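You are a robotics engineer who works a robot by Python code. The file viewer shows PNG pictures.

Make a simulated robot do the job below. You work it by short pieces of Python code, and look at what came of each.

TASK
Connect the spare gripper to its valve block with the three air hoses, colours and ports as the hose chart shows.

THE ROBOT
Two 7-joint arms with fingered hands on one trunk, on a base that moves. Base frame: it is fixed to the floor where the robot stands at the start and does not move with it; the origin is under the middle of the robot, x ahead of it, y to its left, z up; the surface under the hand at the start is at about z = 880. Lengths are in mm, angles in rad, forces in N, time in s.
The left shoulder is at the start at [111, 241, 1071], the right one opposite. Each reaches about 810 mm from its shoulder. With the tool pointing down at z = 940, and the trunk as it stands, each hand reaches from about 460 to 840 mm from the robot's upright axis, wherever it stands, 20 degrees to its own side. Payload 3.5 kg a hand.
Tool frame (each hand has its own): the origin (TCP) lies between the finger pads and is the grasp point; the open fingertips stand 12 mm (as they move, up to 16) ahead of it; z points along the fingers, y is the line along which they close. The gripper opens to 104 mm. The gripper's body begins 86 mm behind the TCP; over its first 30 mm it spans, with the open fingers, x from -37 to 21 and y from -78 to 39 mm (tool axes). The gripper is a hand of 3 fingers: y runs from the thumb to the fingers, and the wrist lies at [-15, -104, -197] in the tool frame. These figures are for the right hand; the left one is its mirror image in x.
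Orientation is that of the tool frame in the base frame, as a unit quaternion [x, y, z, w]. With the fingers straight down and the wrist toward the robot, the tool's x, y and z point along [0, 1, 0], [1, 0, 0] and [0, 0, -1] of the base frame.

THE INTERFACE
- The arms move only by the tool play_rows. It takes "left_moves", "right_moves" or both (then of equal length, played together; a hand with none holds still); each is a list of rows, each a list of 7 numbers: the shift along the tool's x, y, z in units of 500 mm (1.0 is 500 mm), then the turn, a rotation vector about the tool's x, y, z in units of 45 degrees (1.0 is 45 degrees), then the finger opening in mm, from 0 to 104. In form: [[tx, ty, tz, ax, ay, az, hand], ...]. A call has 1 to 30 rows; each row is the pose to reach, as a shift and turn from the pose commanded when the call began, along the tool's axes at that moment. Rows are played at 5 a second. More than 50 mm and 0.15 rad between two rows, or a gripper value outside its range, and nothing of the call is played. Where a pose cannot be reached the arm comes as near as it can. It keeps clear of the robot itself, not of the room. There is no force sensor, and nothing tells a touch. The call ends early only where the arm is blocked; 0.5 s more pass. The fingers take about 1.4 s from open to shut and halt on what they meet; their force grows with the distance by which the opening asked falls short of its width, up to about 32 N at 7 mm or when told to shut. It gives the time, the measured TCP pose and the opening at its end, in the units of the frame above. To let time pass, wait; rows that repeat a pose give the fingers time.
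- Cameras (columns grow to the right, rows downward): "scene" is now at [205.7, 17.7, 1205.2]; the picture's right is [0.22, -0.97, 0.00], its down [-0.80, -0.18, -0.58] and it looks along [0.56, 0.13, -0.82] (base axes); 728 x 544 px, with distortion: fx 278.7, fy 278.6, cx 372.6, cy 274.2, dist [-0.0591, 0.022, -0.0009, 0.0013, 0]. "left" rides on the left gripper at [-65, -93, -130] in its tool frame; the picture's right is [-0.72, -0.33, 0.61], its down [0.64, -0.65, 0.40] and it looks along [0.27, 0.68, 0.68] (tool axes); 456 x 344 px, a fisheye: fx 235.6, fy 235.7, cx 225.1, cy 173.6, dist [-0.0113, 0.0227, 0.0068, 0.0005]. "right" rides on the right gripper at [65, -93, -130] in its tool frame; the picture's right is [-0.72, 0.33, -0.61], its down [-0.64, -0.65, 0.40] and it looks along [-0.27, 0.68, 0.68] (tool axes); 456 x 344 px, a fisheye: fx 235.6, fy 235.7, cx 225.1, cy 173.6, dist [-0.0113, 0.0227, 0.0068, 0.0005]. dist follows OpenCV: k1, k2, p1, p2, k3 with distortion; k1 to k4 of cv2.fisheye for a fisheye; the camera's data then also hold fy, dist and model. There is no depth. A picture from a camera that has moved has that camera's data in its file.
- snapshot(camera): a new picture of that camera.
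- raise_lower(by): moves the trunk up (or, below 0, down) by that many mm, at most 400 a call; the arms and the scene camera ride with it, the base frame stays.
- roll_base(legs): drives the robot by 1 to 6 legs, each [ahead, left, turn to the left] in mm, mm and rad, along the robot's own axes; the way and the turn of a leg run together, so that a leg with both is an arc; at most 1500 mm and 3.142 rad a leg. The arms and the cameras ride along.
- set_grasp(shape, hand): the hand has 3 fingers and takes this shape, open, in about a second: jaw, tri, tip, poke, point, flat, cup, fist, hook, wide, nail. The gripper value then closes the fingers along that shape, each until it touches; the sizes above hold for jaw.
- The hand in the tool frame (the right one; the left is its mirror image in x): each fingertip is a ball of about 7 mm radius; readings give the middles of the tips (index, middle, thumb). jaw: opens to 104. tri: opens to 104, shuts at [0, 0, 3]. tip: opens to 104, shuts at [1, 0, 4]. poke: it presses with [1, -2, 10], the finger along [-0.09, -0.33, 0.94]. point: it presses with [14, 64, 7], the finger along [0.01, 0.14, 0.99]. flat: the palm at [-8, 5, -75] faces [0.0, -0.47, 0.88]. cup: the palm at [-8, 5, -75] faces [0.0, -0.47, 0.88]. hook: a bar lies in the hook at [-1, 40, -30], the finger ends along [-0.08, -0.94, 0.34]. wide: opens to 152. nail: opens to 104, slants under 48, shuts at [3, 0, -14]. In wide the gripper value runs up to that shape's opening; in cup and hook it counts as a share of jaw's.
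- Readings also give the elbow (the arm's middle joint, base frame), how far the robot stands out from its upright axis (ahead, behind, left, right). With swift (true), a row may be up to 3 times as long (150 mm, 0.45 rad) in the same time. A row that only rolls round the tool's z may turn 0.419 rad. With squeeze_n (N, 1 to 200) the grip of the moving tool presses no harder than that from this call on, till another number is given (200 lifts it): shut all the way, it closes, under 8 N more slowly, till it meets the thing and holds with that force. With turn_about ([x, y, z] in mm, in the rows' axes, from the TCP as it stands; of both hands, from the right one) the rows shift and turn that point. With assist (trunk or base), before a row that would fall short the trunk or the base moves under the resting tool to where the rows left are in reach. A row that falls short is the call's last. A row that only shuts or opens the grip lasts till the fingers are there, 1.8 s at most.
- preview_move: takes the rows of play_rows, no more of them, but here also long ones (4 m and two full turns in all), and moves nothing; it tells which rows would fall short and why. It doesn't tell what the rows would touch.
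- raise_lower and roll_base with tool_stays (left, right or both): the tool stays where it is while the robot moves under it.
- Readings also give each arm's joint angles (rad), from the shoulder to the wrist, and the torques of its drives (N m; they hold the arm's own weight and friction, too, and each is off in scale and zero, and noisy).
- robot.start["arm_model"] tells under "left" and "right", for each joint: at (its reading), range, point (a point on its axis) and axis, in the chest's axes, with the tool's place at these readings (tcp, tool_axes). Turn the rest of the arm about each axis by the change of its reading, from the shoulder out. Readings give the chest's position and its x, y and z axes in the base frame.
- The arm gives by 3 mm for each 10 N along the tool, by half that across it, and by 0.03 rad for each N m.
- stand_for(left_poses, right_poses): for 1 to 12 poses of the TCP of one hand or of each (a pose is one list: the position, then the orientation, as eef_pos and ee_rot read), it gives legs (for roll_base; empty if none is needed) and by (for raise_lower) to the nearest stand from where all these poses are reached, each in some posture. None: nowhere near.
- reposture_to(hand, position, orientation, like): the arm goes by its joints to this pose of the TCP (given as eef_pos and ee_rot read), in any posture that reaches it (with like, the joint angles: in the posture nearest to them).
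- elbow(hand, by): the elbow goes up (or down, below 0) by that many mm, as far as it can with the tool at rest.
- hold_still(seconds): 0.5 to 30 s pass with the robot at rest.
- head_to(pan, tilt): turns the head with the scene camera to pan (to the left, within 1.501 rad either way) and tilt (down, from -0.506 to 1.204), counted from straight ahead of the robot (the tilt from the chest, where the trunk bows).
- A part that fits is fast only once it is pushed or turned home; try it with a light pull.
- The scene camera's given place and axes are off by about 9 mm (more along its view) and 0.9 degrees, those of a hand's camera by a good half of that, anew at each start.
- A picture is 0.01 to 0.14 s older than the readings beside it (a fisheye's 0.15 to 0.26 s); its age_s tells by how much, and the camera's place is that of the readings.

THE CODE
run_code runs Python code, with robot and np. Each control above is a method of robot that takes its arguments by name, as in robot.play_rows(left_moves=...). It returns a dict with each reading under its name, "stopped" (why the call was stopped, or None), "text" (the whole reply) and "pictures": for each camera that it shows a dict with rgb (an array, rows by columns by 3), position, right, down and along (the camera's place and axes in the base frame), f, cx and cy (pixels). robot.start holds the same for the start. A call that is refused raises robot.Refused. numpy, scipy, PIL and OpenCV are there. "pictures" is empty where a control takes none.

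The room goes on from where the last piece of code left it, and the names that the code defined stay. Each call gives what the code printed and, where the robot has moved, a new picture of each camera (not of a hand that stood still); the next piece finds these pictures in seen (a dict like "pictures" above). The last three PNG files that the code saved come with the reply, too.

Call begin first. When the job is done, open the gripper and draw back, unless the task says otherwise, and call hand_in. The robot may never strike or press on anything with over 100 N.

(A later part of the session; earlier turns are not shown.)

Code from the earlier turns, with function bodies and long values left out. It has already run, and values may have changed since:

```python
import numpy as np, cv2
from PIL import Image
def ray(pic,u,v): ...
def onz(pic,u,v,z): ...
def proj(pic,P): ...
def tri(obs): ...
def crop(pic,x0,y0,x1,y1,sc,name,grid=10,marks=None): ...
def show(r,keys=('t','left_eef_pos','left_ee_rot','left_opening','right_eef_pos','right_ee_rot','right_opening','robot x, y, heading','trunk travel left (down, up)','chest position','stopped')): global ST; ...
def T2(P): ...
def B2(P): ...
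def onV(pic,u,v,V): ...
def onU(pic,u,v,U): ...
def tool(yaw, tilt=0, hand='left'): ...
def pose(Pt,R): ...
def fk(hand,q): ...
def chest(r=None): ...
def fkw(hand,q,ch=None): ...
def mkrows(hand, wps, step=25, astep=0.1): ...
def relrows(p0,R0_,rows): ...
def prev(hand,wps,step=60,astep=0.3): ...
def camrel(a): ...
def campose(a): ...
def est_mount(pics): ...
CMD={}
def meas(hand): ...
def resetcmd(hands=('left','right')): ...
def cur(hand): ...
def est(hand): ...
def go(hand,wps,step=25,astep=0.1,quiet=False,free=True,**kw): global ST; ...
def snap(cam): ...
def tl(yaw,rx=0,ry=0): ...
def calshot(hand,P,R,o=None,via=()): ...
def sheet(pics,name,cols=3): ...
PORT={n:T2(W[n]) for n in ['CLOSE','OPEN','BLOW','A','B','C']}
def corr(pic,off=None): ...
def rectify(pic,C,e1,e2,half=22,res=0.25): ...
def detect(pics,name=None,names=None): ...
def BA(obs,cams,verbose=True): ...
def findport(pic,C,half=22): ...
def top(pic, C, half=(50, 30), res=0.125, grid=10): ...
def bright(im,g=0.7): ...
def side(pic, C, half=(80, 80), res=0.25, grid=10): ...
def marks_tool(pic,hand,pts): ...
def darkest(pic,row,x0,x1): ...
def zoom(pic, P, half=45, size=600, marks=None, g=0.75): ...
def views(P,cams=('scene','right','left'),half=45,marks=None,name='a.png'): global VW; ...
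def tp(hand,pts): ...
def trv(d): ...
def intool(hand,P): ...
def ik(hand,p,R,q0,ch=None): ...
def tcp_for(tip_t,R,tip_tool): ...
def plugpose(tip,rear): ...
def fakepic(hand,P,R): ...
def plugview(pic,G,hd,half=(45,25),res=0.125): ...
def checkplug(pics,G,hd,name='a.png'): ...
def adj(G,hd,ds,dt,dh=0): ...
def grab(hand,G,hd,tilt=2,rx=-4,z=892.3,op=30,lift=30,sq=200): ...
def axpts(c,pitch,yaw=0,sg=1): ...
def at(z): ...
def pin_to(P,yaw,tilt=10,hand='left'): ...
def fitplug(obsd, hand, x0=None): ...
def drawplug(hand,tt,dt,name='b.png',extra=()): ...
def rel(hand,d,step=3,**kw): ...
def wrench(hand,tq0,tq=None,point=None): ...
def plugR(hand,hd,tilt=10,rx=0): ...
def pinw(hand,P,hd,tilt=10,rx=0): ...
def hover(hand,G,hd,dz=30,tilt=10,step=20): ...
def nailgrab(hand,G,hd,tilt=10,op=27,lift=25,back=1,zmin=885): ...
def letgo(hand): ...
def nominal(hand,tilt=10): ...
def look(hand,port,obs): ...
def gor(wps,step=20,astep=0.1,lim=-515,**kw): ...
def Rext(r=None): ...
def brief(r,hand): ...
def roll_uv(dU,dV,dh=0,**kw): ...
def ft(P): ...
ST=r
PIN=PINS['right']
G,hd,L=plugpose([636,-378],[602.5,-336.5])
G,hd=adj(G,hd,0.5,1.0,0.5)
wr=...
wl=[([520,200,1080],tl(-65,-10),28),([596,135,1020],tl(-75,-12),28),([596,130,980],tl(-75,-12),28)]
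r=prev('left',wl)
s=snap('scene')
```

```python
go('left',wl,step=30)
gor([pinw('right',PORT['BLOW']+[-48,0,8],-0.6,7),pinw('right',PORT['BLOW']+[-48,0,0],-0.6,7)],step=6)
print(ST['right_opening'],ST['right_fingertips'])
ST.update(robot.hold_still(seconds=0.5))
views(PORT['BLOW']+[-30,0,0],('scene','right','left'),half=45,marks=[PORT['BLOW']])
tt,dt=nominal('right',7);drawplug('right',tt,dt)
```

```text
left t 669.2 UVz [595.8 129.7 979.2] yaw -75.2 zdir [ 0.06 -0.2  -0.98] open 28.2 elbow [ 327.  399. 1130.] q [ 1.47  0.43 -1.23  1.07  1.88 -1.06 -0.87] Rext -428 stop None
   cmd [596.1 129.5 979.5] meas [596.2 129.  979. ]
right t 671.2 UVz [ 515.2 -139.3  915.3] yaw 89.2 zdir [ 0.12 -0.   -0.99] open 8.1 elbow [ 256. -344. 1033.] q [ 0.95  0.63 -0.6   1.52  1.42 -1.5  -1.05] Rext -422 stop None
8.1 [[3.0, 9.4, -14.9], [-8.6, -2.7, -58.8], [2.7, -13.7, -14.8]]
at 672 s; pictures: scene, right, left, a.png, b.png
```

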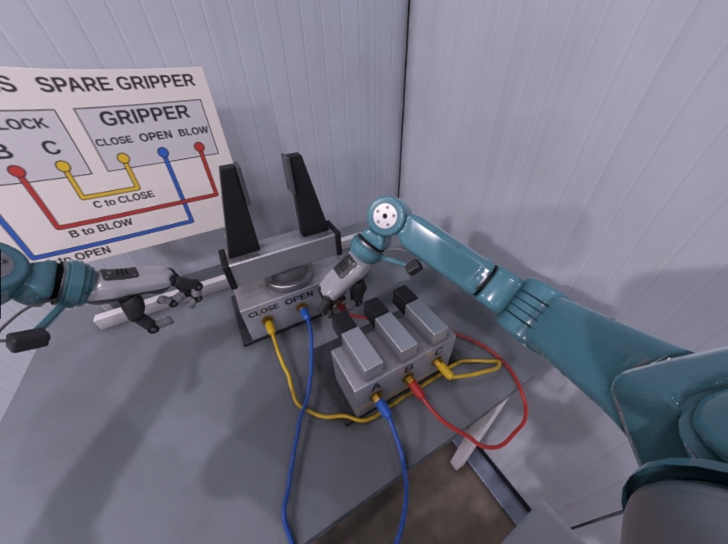

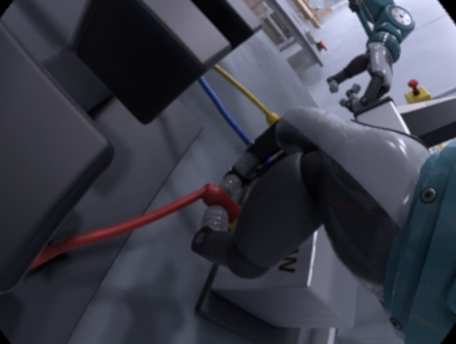

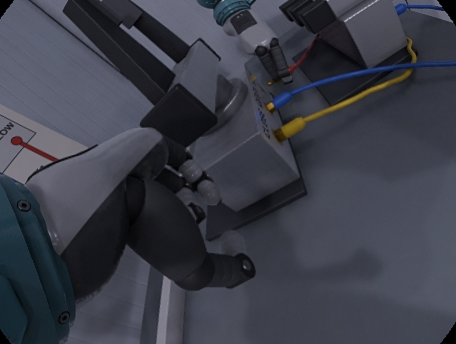

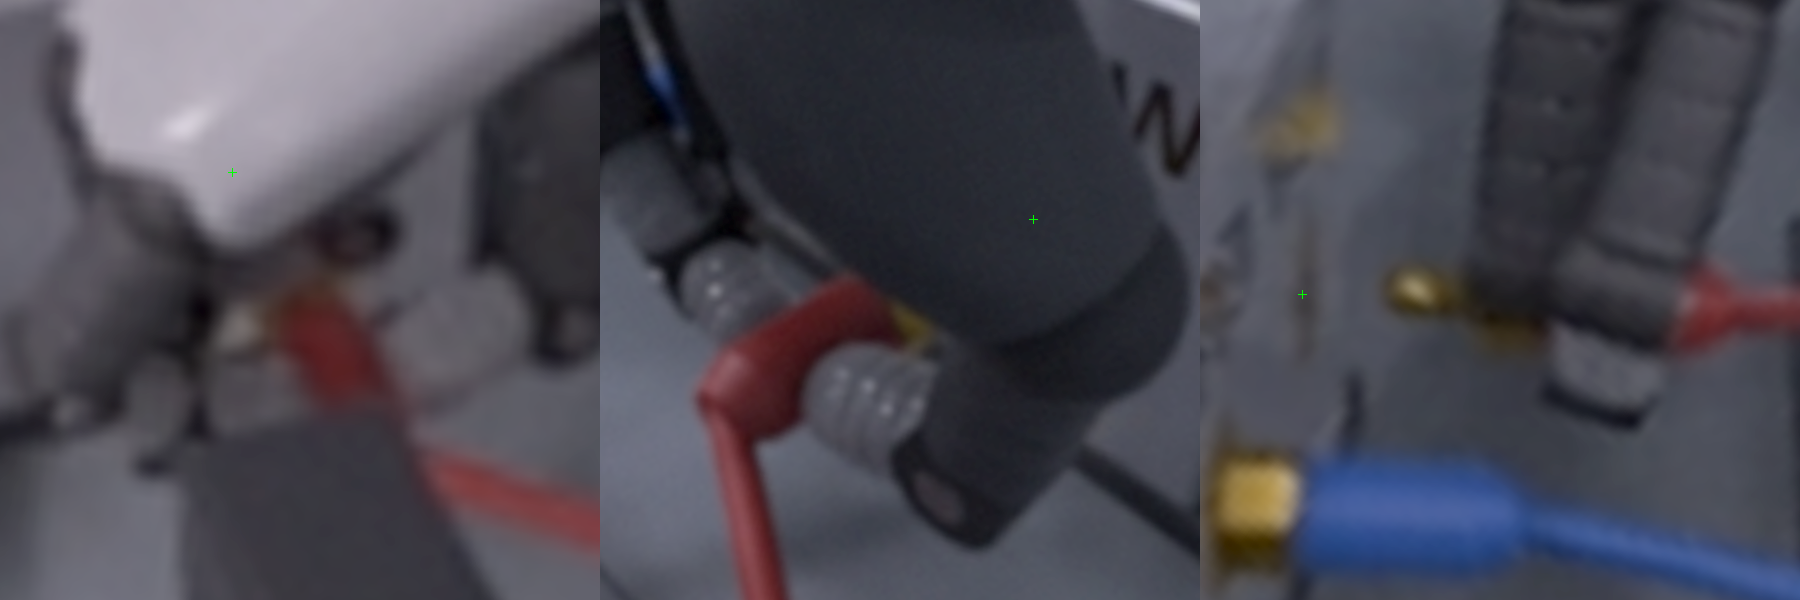

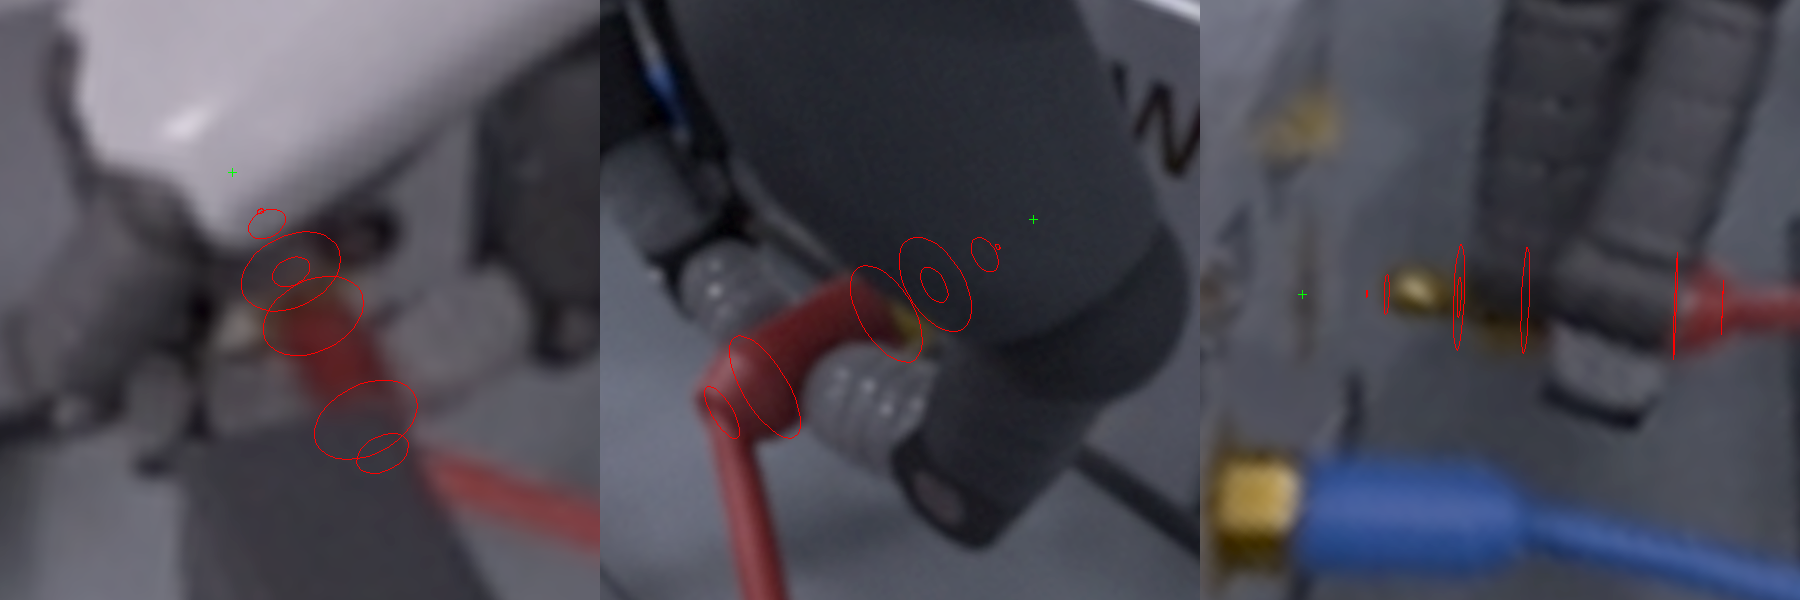

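```python
tt,dt=fitplug({'left':[(0,184,289),(None,300,300),(53.5,538,311)],'right':[(53.5,114,400),(None,160,384),(None,272,309)]},'right')
drawplug('right',tt,dt)
```

```text
tip [ 546.8 -140.3  930.3] +- [0.3 1.1 0.5] yaw,pitch [-2.1  0.4] +- [1.5 0.8] res [-1.8  0.5  1.1 -1.2 -0.7 -2.7  2.7 -1.3  1. ]
in tool [-33.2  -0.7 -10.8] [-0.993 -0.022  0.118]
at 672 s; pictures: b.png
```

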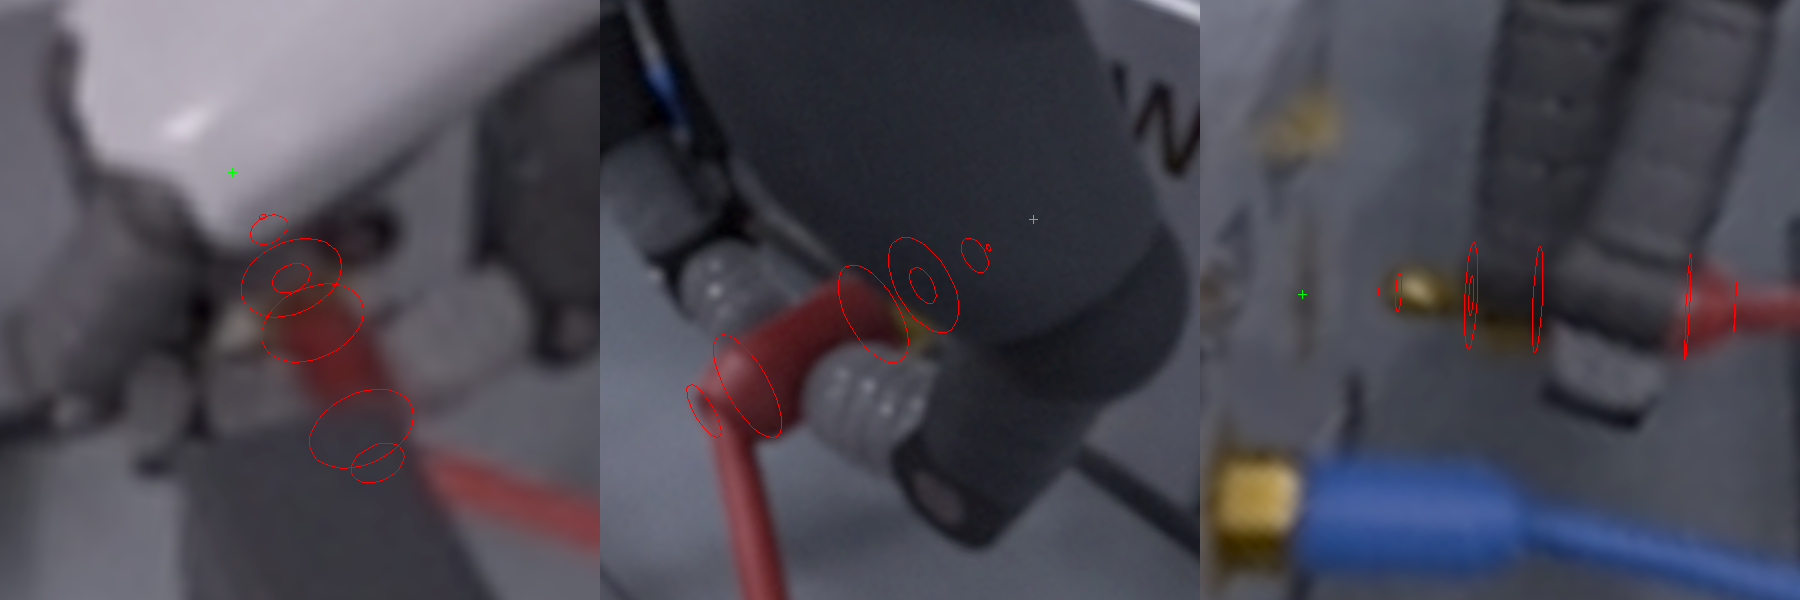

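```python
R=plugR('right',0.4,7)
go('right',[(tcp_for(PORT['BLOW']+[-5,0,0],R,tt),R)],step=4,astep=0.04)
print('tip',tp('right',tt).round(1))
TQ0=list(ST['right_joint torques']);ims=[]
for d in (5,4,3):
    rel('right',[d,0,0],step=1.5);F=wrench('right',TQ0,point=PIN);ST.update(robot.hold_still(seconds=0.5));ims.append(look('right','BLOW','left'));print('tip',tp('right',tt).round(1))
    if F[0]>5: break
ims.append(look('right','BLOW','right'))
Image.fromarray(np.hstack(ims)).save('a.png')
```

```text
right t 672.4 UVz [ 521.4 -137.8  914.6] yaw 90.6 zdir [ 0.12 -0.   -0.99] open 8.1 elbow [ 260. -341. 1034.] q [ 0.98  0.61 -0.6   1.47  1.42 -1.51 -1.09] Rext -418 stop None
   cmd [ 521.7 -139.2  914.9] meas [ 521.6 -139.2  914.9]
tip [ 553.3 -139.5  929.7]
cmd [ 526.7 -139.2  914.9] meas-cmd [ 1.1 -1.2 -0.1] open 8.1 [[3.0, 9.4, -14.9], [-8.6, -2.7, -58.8], [2.7, -13.7, -14.8]] tq [13.43, 2.18, 4.06, 3.11, 0.5, 0.43, -0.02]
force by hand (UVz) [-0.1  0.1  0.3] res [-0.5  0.5  0.1  0.3  0.   0.3  0.4] | full [ 1.46  0.41  0.51 -0.1   0.3   0.19]
tip [ 558.9 -140.   929.8]
cmd [ 530.7 -139.2  914.9] meas-cmd [-0.2 -0.6 -0.3] open 8.0 [[3.0, 9.4, -14.9], [-8.6, -2.7, -58.8], [2.7, -13.7, -14.8]] tq [13.27, 2.84, 4.51, 3.52, 0.38, 0.86, -0.05]
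force by hand (UVz) [1.7 0.3 0.6] res [ 1.4 -1.3 -0.2 -1.4 -0.1 -0.5  0. ] | full [-3.21 -0.49  0.14  0.22 -0.93 -0.52]
tip [ 562.2 -140.2  929.6]
cmd [ 533.7 -139.2  914.9] meas-cmd [-1.9 -1.2 -0.4] open 8.1 [[3.0, 9.4, -14.9], [-8.6, -2.7, -58.8], [2.7, -13.7, -14.8]] tq [14.93, 2.14, 4.71, 2.87, 0.15, 1.16, -0.19]
force by hand (UVz) [3.9 0.2 0.6] res [-1.2  0.8  0.5  0.5 -0.3  0.7  1.9] | full [ 7.06  0.75  1.02 -0.16  0.58  0.42]
tip [ 564.4 -140.3  929.5]
at 677 s; pictures: scene, right, a.png
```

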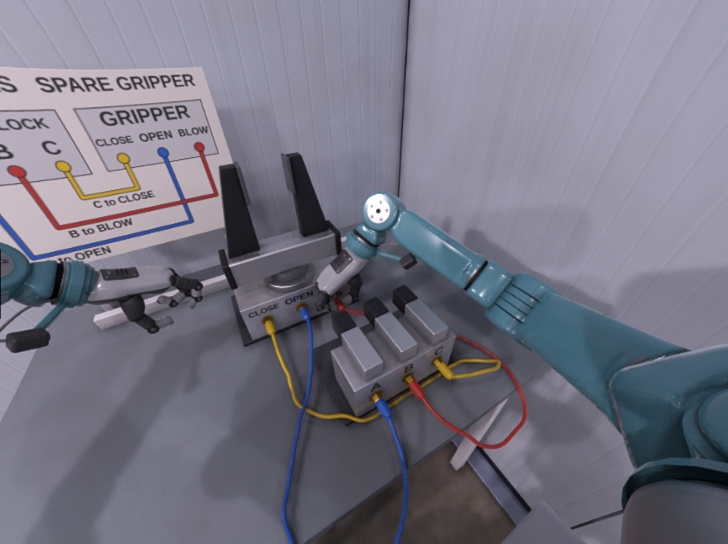

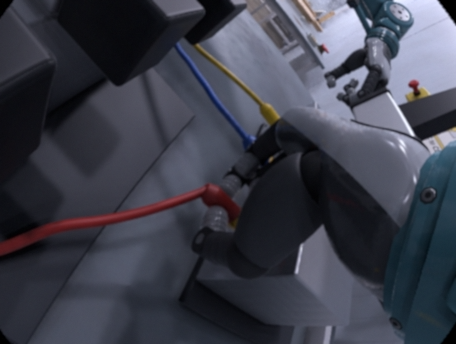

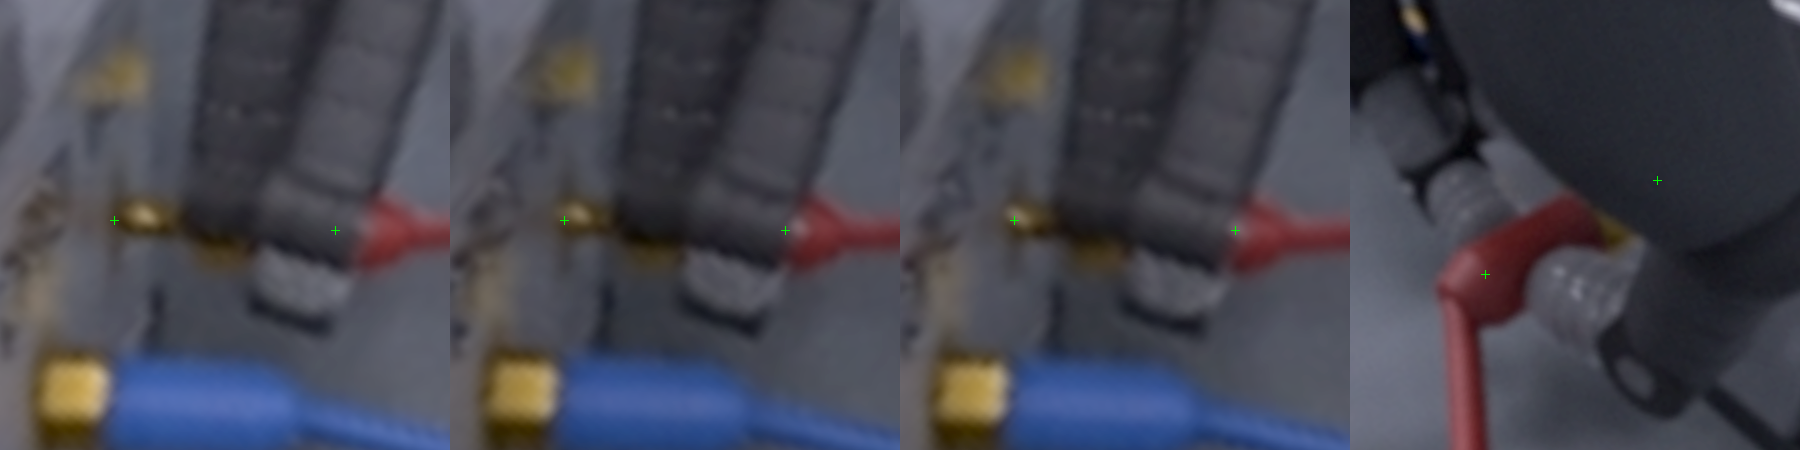

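```python
ims=[]
for d in ([3,0.3,0.3],[3,0,0.3],[3,0,0.2]):
    rel('right',d,step=1.5);F=wrench('right',TQ0,point=PIN);ST.update(robot.hold_still(seconds=0.5));ims.append(look('right','BLOW','left'));print('tip',tp('right',tt).round(1))
    if F[0]>20: break
ims.append(look('right','BLOW','right'))
Image.fromarray(np.hstack(ims)).save('a.png')
a=snap('left');Image.fromarray(zoom(a,[550,-150,985],80,600)[0]).save('b.png')
```

```text
cmd [ 536.7 -138.9  915.2] meas-cmd [-1.6 -0.6 -0.8] open 8.1 [[3.0, 9.4, -14.9], [-8.6, -2.7, -58.8], [2.7, -13.7, -14.8]] tq [14.76, 1.33, 4.5, 3.08, 0.42, 1.14, -0.18]
force by hand (UVz) [3.3 1.5 0.5] res [-1.3  1.1  0.4  0.8 -0.4  0.9  2.5] | full [ 7.28  2.03  0.93 -0.16  0.74  0.54]
tip [ 567.7 -139.7  929.8]
cmd [ 539.7 -138.9  915.5] meas-cmd [-3.2  0.  -0.7] open 8.0 [[3.0, 9.4, -14.9], [-8.6, -2.7, -58.8], [2.7, -13.7, -14.8]] tq [15.34, 2.13, 5.37, 2.92, -0.27, 2.11, -0.3]
force by hand (UVz) [ 8.7  1.1 -0. ] res [ 0.1  0.1 -0.  -0.6 -0.1  0.3  1.4] | full [ 7.99  1.09  0.07 -0.02 -0.15 -0.01]
tip [ 569.8 -139.2  930.1]
cmd [ 542.7 -138.9  915.7] meas-cmd [-4.6  0.6 -0.7] open 8.0 [[2.3, 8.2, -13.6], [-8.6, -2.7, -58.8], [4.6, -13.5, -15.4]] tq [17.51, 2.29, 6.07, 2.4, -0.72, 2.72, -0.45]
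force by hand (UVz) [12.5  0.1  0.8] res [-1.8  1.3  0.9  0.5 -0.1  0.9  2.3] | full [16.98  1.12  1.46 -0.28  0.83  0.57]
tip [ 569.8 -138.5  930. ]
at 681 s; pictures: scene, right, a.png, b.png
```

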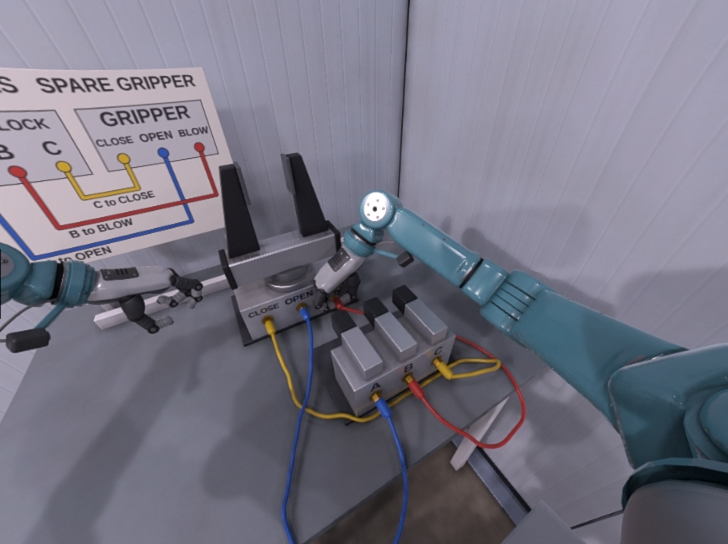

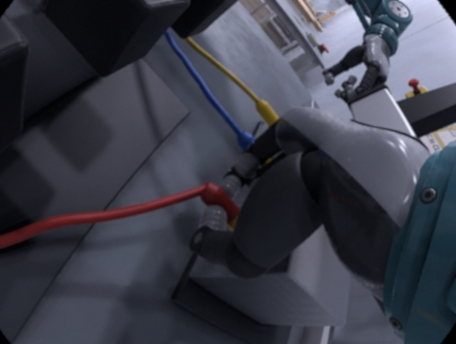

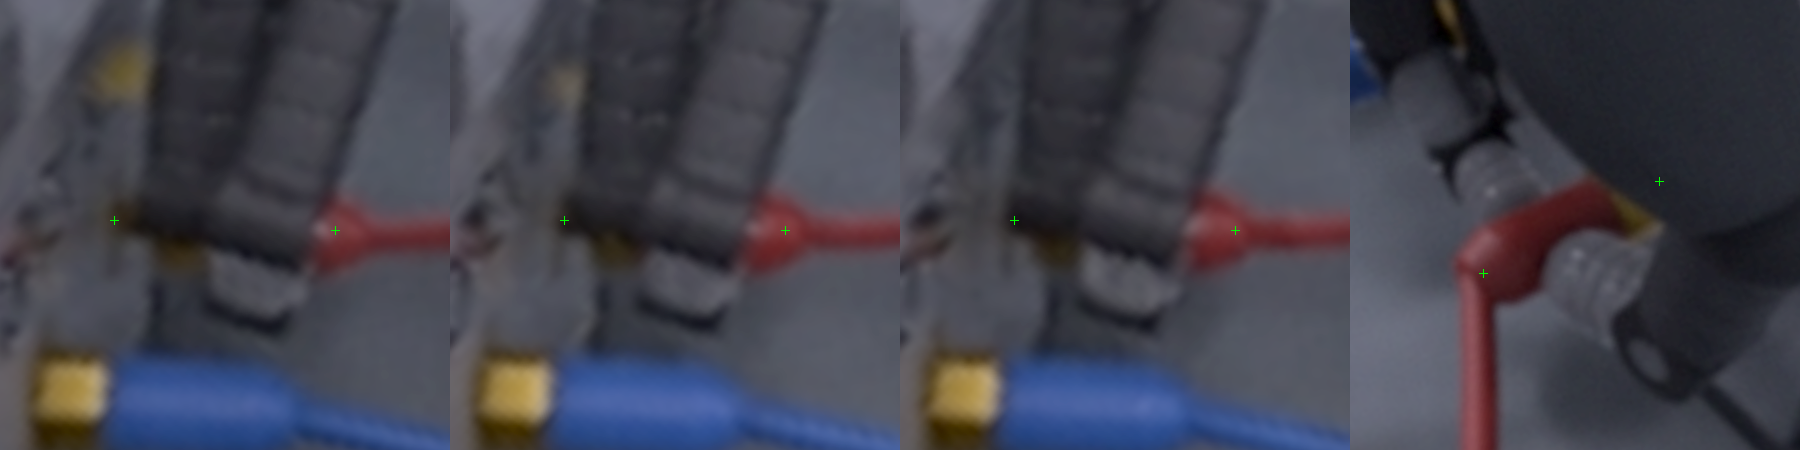

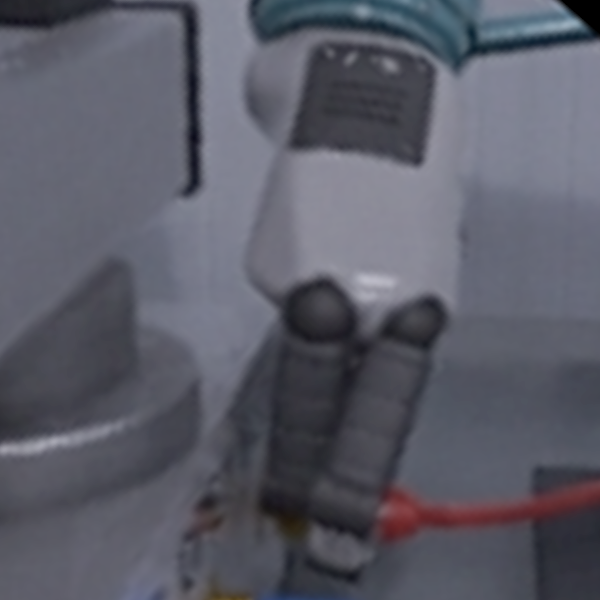

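```python
ims=[]
for d in ([2.5,-0.7,0.2],[2,-0.5,0]):
    rel('right',d,step=1.5);F=wrench('right',TQ0,point=PIN);ST.update(robot.hold_still(seconds=0.5));ims.append(look('right','BLOW','left'));print('tip',tp('right',tt).round(1))
    if F[0]>20: break
ims.append(look('right','BLOW','right'))
Image.fromarray(np.hstack(ims)).save('a.png')
```

```text
cmd [ 545.2 -139.6  915.9] meas-cmd [-6.6  1.8 -0.3] open 8.0 [[3.8, 8.6, -14.2], [-8.6, -2.7, -58.8], [4.6, -13.5, -15.4]] tq [18.49, 2.75, 6.47, 2.02, -1.17, 3.28, -0.53]
force by hand (UVz) [15.8 -0.4  0.6] res [-2.4  1.2  1.3  0.7  0.   0.9  1.7] | full [21.13  0.77  1.36 -0.35  0.99  0.63]
tip [ 570.3 -138.   930.3]
cmd [ 547.2 -140.1  915.9] meas-cmd [-5.1  1.2 -0.6] open 8.0 [[2.4, 9.0, -14.3], [-8.6, -2.7, -58.8], [4.6, -13.5, -15.4]] tq [17.27, 2.6, 5.87, 2.35, -0.82, 2.57, -0.42]
force by hand (UVz) [12.  -0.5  0.5] res [-2.   1.4  1.   0.2  0.3  0.9  1.6] | full [16.36  0.69  1.22 -0.37  0.81  0.52]
tip [ 573.7 -139.3  930.1]
at 683 s; pictures: scene, right, a.png
```

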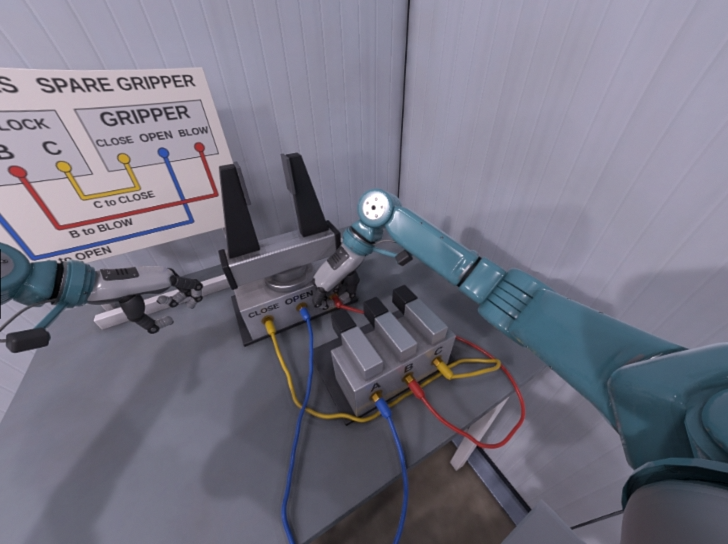

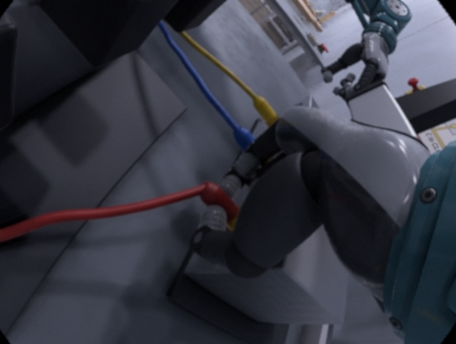

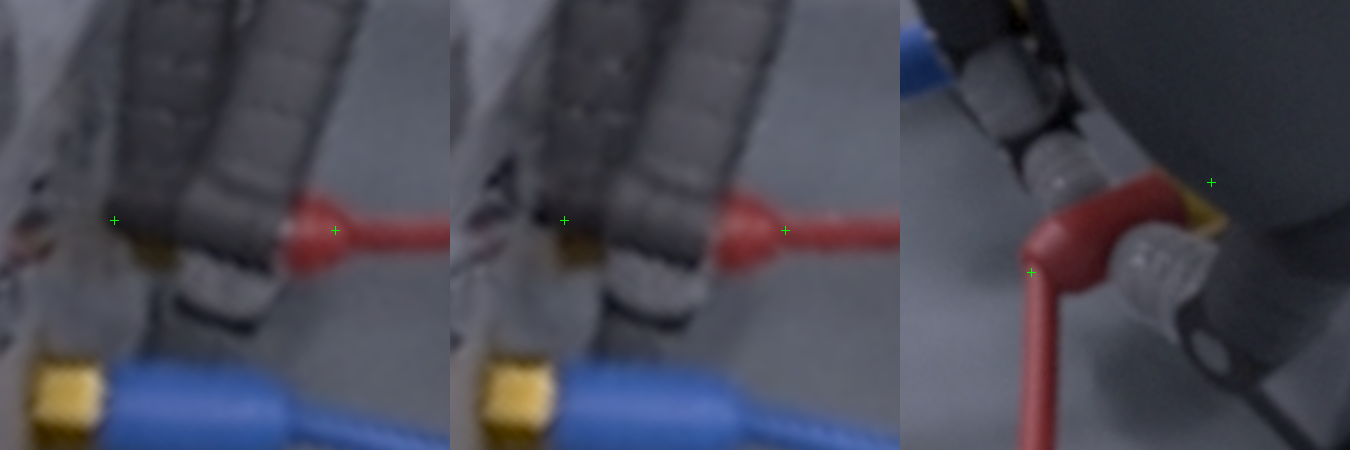

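```python
ims=[]
rel('right',[2.5,0,0],step=1.5);F=wrench('right',TQ0,point=PIN);ST.update(robot.hold_still(seconds=0.5));ims.append(look('right','BLOW','left'));print('tip',tp('right',tt).round(1))
rel('right',[-8.5,0.8,-0.7],step=2);F=wrench('right',TQ0,point=PIN);ST.update(robot.hold_still(seconds=0.5));ims.append(look('right','BLOW','left'));print('tip',tp('right',tt).round(1))
rel('right',[-5.5,0.3,-0.3],step=1.5);F=wrench('right',TQ0,point=PIN);ST.update(robot.hold_still(seconds=0.5));ims.append(look('right','BLOW','left'));print('tip',tp('right',tt).round(1))
ims.append(look('right','BLOW','right'))
Image.fromarray(np.hstack(ims)).save('a.png')
```

```text
cmd [ 549.7 -140.1  915.9] meas-cmd [-7.   1.9 -0.4] open 7.8 [[3.1, 9.6, -14.0], [-8.6, -2.7, -58.8], [4.6, -13.5, -15.4]] tq [19.08, 3.47, 6.69, 2.0, -1.32, 3.36, -0.5]
force by hand (UVz) [16.3 -1.5  1.4] res [-2.6  1.   1.8  0.7  0.3  0.6  0.3] | full [21.47 -0.19  2.15 -0.4   0.97  0.55]
tip [ 574.1 -138.5  930.2]
cmd [ 541.2 -139.3  915.2] meas-cmd [0.4 0.9 0.3] open 7.9 [[3.3, 9.7, -13.7], [-8.6, -2.7, -58.8], [3.1, -13.6, -15.3]] tq [13.64, 2.43, 4.51, 3.48, 0.44, 0.74, -0.11]
force by hand (UVz) [1.3 0.2 0.8] res [ 0.6 -0.2 -0.2 -1.  -0.2  0.2  1.8] | full [-0.82 -0.03  0.78  0.06 -0.42 -0.15]
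tip [ 572.9 -139.5  930.2]
cmd [ 535.7 -139.   914.9] meas-cmd [ 3.5 -0.4 -0.3] open 7.8 [[3.3, 9.7, -13.7], [-8.6, -2.7, -58.8], [1.0, -12.8, -15.2]] tq [10.47, 2.25, 2.62, 4.0, 1.53, -1.19, 0.1]
force by hand (UVz) [-9.   0.3  0.2] res [ 0.9 -0.8 -0.2 -0.9 -1.1  0.3  3.8] | full [-11.88  -0.56  -0.23   0.26  -0.56  -0.12]
tip [ 569.  -139.8  929.4]
at 687 s; pictures: scene, a.png
```

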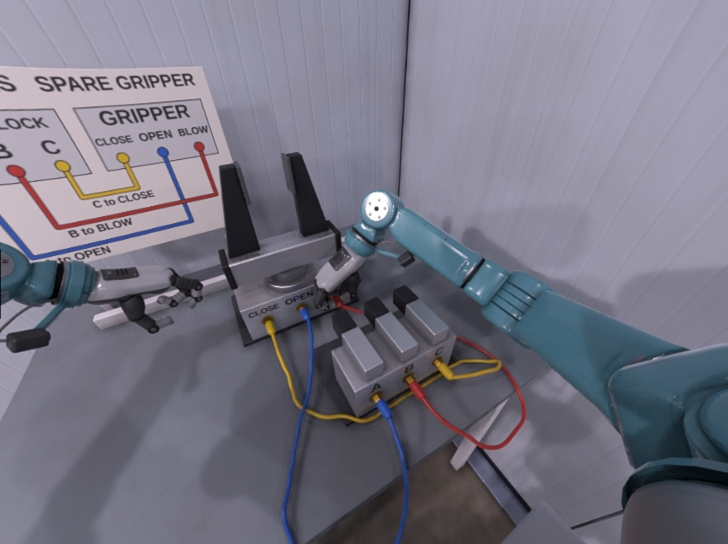

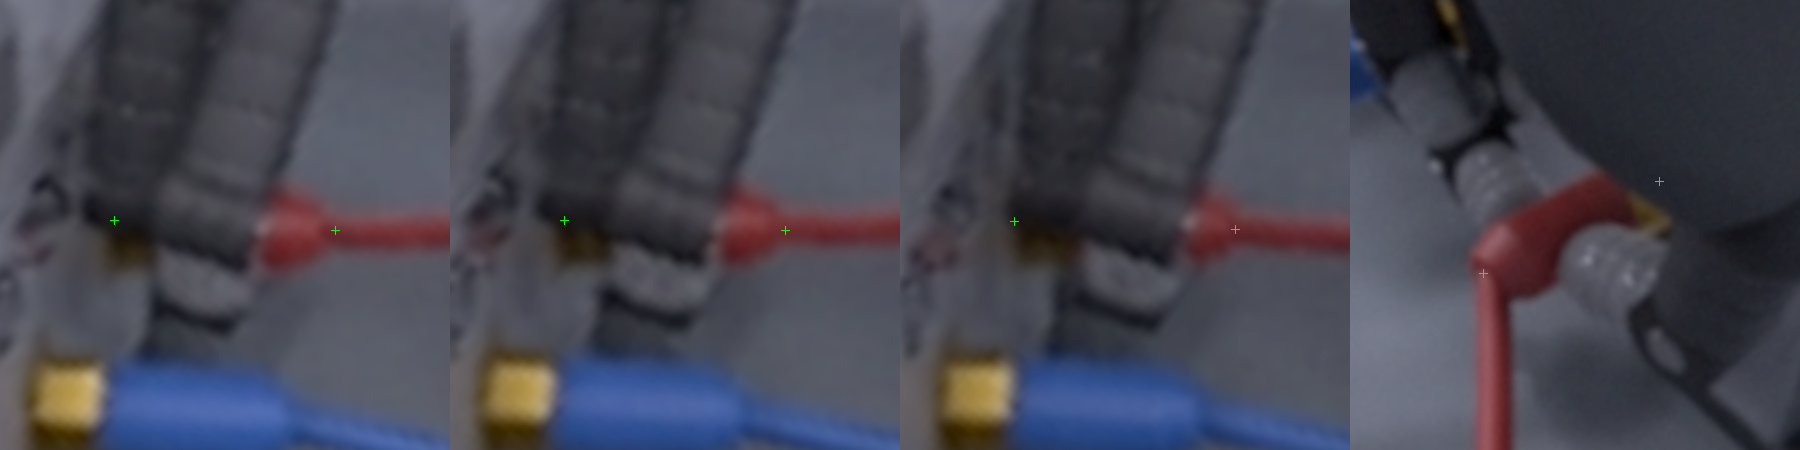

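```python
rel('right',[5,0,0],step=2.5)
go('right',[(None,None,14),(None,None,26),(None,None,26)],free=False,quiet=True)
print(ST['right_opening'],ST['right_fingertips'])
rel('right',[-5,0,10],step=5);rel('right',[-15,0,50],step=12)
resetcmd(['right'])
gor([(T2(CMD['right'][0])+[-20,-20,70],None,28)],step=20)
ST.update(robot.hold_still(seconds=0.5));a=snap('left');c=snap('scene')
mk=[PORT[k]+d for k in ('CLOSE','OPEN','BLOW') for d in (np.zeros(3),np.array([-39.5,0.4,0]))]
Image.fromarray(np.hstack([zoom(a,PORT['OPEN']+[-20,0,0],65,700,marks=mk)[0],zoom(c,PORT['OPEN']+[-20,0,0],120,700)[0]])).save('a.png')
```

```text
cmd [ 540.7 -139.   914.9] meas-cmd [-1.6 -0.3  0. ] open 7.8 [[3.3, 9.7, -13.7], [-8.6, -2.7, -58.8], [1.0, -12.8, -15.2]] tq [13.46, 1.34, 3.4, 3.33, 0.71, 0.37, -0.13]
27.4 [[1.6, 21.1, -14.0], [-9.4, -4.3, -47.5], [2.6, -21.1, -15.1]]
cmd [ 535.7 -139.   924.9] meas-cmd [ 0.4 -0.1  0.5] open 26.9 [[1.6, 21.1, -14.0], [-9.2, -4.3, -46.7], [2.6, -21.1, -15.1]] tq [13.52, 2.03, 3.81, 2.89, 0.51, 0.23, -0.01]
cmd [ 520.7 -139.   974.9] meas-cmd [0.4 1.3 0. ] open 26.9 [[1.6, 21.1, -14.0], [-9.2, -4.3, -46.7], [2.6, -21.1, -15.1]] tq [12.45, 3.02, 4.3, 3.01, 0.55, 0.34, -0.02]
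right t 693.8 UVz [ 502.7 -159.3 1045.5] yaw 90.5 zdir [ 0.12  0.   -0.99] open 29.0 elbow [ 280. -357. 1090.] q [ 1.18  0.67 -0.52  1.57  1.56 -1.74 -0.89] Rext -432 stop None
at 694 s; pictures: scene, right, a.png
```

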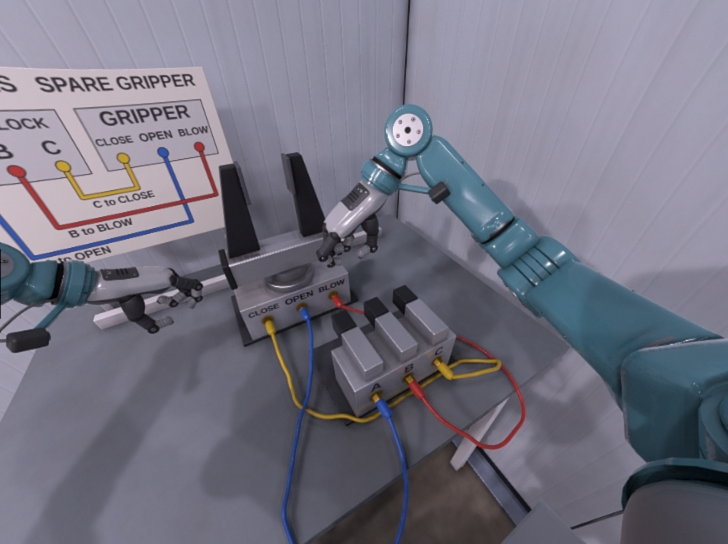

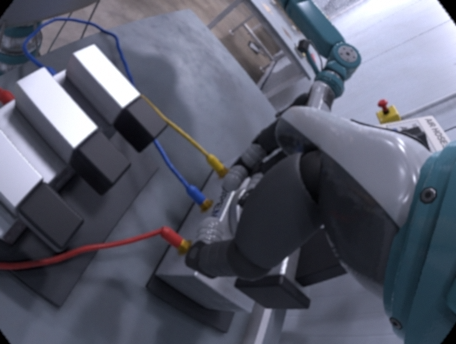

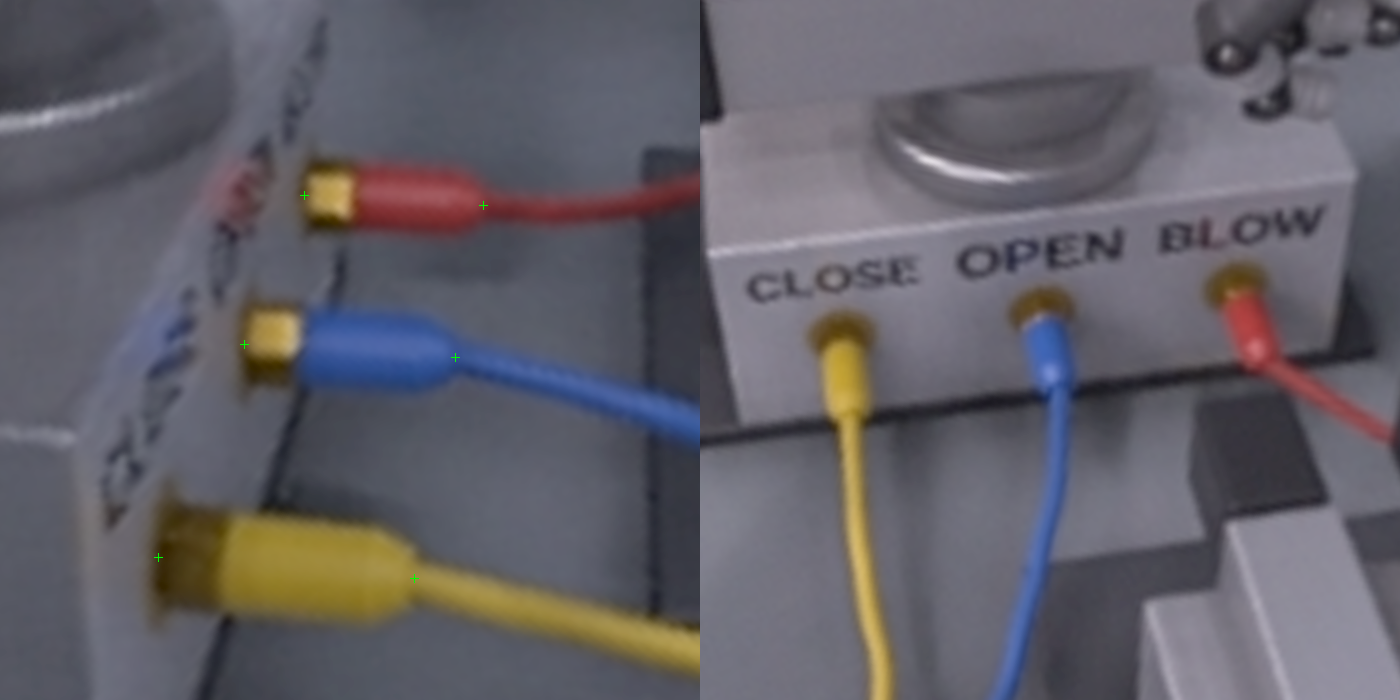

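```python
go('left',[([596,140,1020],tl(-75,-12),28),([500,220,1090],tl(-65,-10),28),([430,260,1130],tl(-50,-6),28)],step=30)
gor([([490,-200,1110],tl(85),28)],step=25)
roll_uv(-130,60)
wr=[([365,-190,1100],tl(88),28),([365,-185,1035],tl(88),28)]
r=prev('right',wr)
if 'every row' in r['text']: gor(wr,step=20)
ST.update(robot.hold_still(seconds=0.6));a=snap('right')
im=top(a,[300,-164,929.2],(85,40),0.125,10)
for k in 'ABC':
    for u in (0,-10,-39.5):
        cv2.drawMarker(im,(int((-164+85-PORT[k][1])/0.125),int((340-PORT[k][0]-u)/0.125)),(0,255,0),cv2.MARKER_CROSS,9,1)
Image.fromarray(im).save('a.png')
```

```text
left t 696.8 UVz [ 429.8  260.3 1128.7] yaw -49.9 zdir [ 0.07 -0.08 -0.99] open 28.2 elbow [ 193.  562. 1208.] q [ 1.79  1.15 -1.2   2.08  1.75 -1.19  0.1 ] Rext -432 stop None
   cmd [ 430.1  260.1 1129.5] meas [ 430.3  260.4 1128.6]
right t 698.6 UVz [ 491.6 -200.8 1110.4] yaw 85.0 zdir [-0.  0. -1.] open 28.9 elbow [ 281. -381. 1147.] q [ 1.43  0.78 -0.66  1.44  1.77 -1.81 -0.78] Rext -456 stop None
t: 700.4 | stopped: None
base [-149.  117.    0.] 0.8
left t 700.4 UVz [ 301.6  321.8 1129.4] yaw -49.9 zdir [ 0.07 -0.08 -0.99] open 28.2 elbow [  61.  626. 1211.] q [ 1.79  1.14 -1.21  2.08  1.75 -1.18  0.1 ] Rext -394 stop None
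right t 700.4 UVz [ 362.  -138.2 1109.7] yaw 85.0 zdir [-0.  0. -1.] open 28.9 elbow [ 153. -320. 1146.] q [ 1.43  0.78 -0.66  1.44  1.77 -1.81 -0.78] Rext -394 stop None
3 every row is in reach
right fingertips at the last pose, as now bent (base frame): [[387.0, -98.0, 1050.0], [401.0, -121.0, 1083.0], [393.0, -141.0, 1051.0]]
right t 703.6 UVz [ 364.8 -185.5 1036.4] yaw 87.9 zdir [-0.  0. -1.] open 28.9 elbow [ 124. -340. 1124.] q [ 1.28  0.88 -0.7   1.38  1.78 -1.74 -1.04] Rext -416 stop None
at 704 s; pictures: scene, right, left, a.png
```

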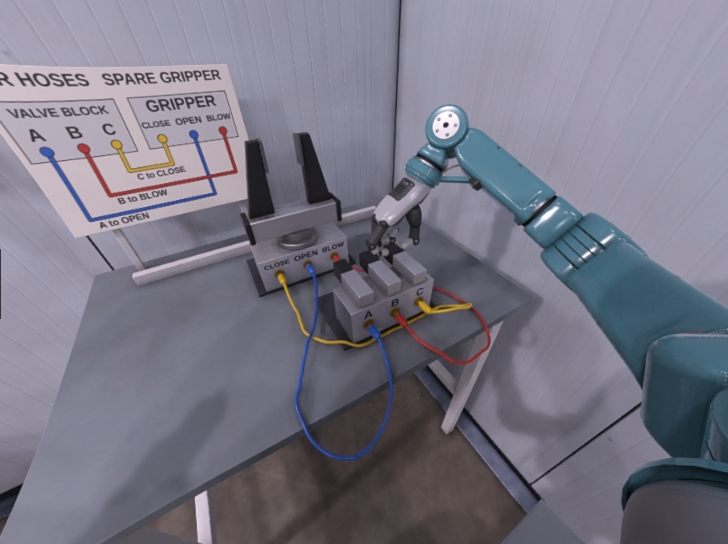

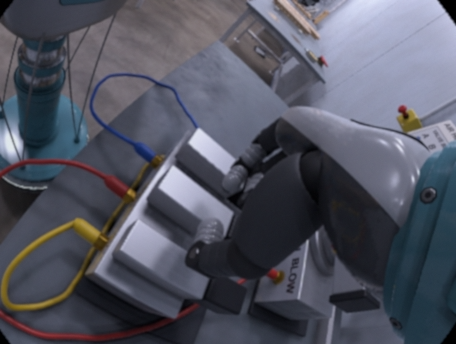

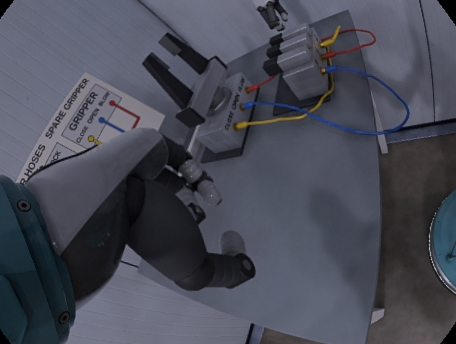

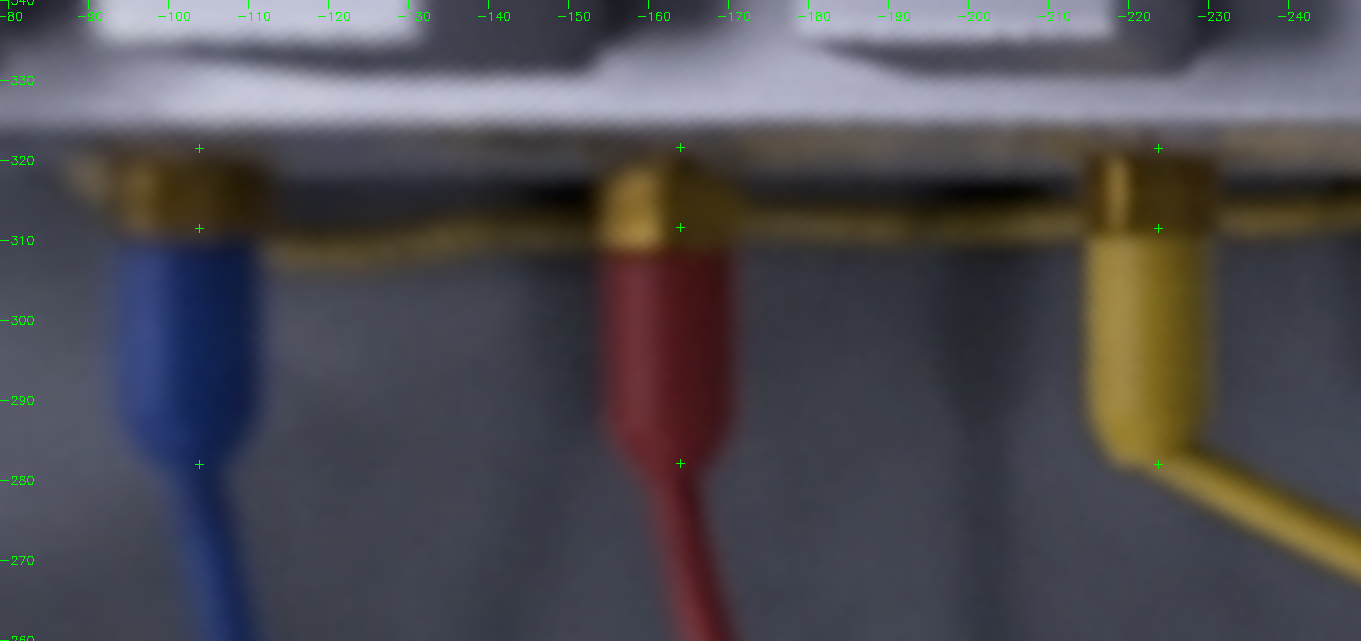

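```python
gor([([300,-180,1070],tl(88),24)],step=25)
roll_uv(-35,55,tool_stays='right')
wr=[pinw('right',PORT['B']+[-45,0,70],0,10)+(24,),pinw('right',PORT['B']+[-30,0,22],0,10)+(24,)]
r=prev('right',wr+[pinw('right',PORT['B']+[-20,0,0],0,10)])
if 'every row' in r['text']: gor(wr,step=15)
wl=[([340,200,1100],tl(-60,-8),28),([392,60,1030],tl(-75,-12),28),([392,15,990],tl(-75,-12),28)]
r=prev('left',wl)
if 'every row' in r['text']: go('left',wl,step=30)
ST.update(robot.hold_still(seconds=0.5))
views(PORT['B']+[-30,0,0],('scene','right','left'),half=60,marks=[PORT['B'],PORT['B']+[-39.5,0,0],PORT['B']+[-24,0,0]])
print(ST['right_opening'],ST['right_fingertips'],tp('right',PIN))
```

```text
right t 706.4 UVz [ 302.  -180.8 1070.8] yaw 87.8 zdir [ 0.  0. -1.] open 24.5 elbow [  82. -375. 1136.] q [ 1.24  1.06 -0.65  1.69  1.94 -1.71 -0.86] Rext -451 stop None
t: 708.6 | stopped: None
base [-180.  170.    0.] 0.9
left t 708.6 UVz [ 265.9  375.9 1129.8] yaw -49.8 zdir [ 0.07 -0.08 -0.99] open 28.2 elbow [  25.  678. 1210.] q [ 1.79  1.14 -1.21  2.08  1.75 -1.19  0.1 ] Rext -387 stop None
right t 708.6 UVz [ 302.2 -183.7 1072.3] yaw 88.3 zdir [ 0. -0. -1.] open 24.6 elbow [  67. -313. 1142.] q [ 1.32  1.01 -0.66  1.39  1.87 -1.84 -1.08] Rext -387 stop None
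4 every row is in reach
right fingertips at the last pose, as now bent (base frame): [[322.0, -88.0, 929.0], [332.0, -111.0, 963.0], [329.0, -127.0, 929.0]]
right t 713.7 UVz [ 295.7 -161.7  938. ] yaw 89.8 zdir [ 0.18  0.   -0.98] open 24.6 elbow [   7. -332. 1098.] q [ 0.86  1.13 -0.62  1.65  1.81 -1.37 -1.29] Rext -408 stop None
9 every row is in reach
left fingertips at the last pose, as now bent (base frame): [[389.0, 66.0, 1007.0], [386.0, 97.0, 1035.0], [372.0, 104.0, 999.0]]
left t 717.3 UVz [390.3  16.  990. ] yaw -74.7 zdir [ 0.05 -0.2  -0.98] open 28.2 elbow [ 183.  365. 1151.] q [ 1.57 -0.07 -1.39  0.9   1.71 -0.85 -0.5 ] Rext -409 stop None
   cmd [391.   15.5 990. ] meas [390.   16.1 990.1]
24.6 [[1.8, 20.2, -13.6], [-9.2, -4.3, -46.7], [0.9, -20.0, -14.5]] [ 290.93  -163.385  951.316]
at 718 s; pictures: scene, right, left, a.png
```

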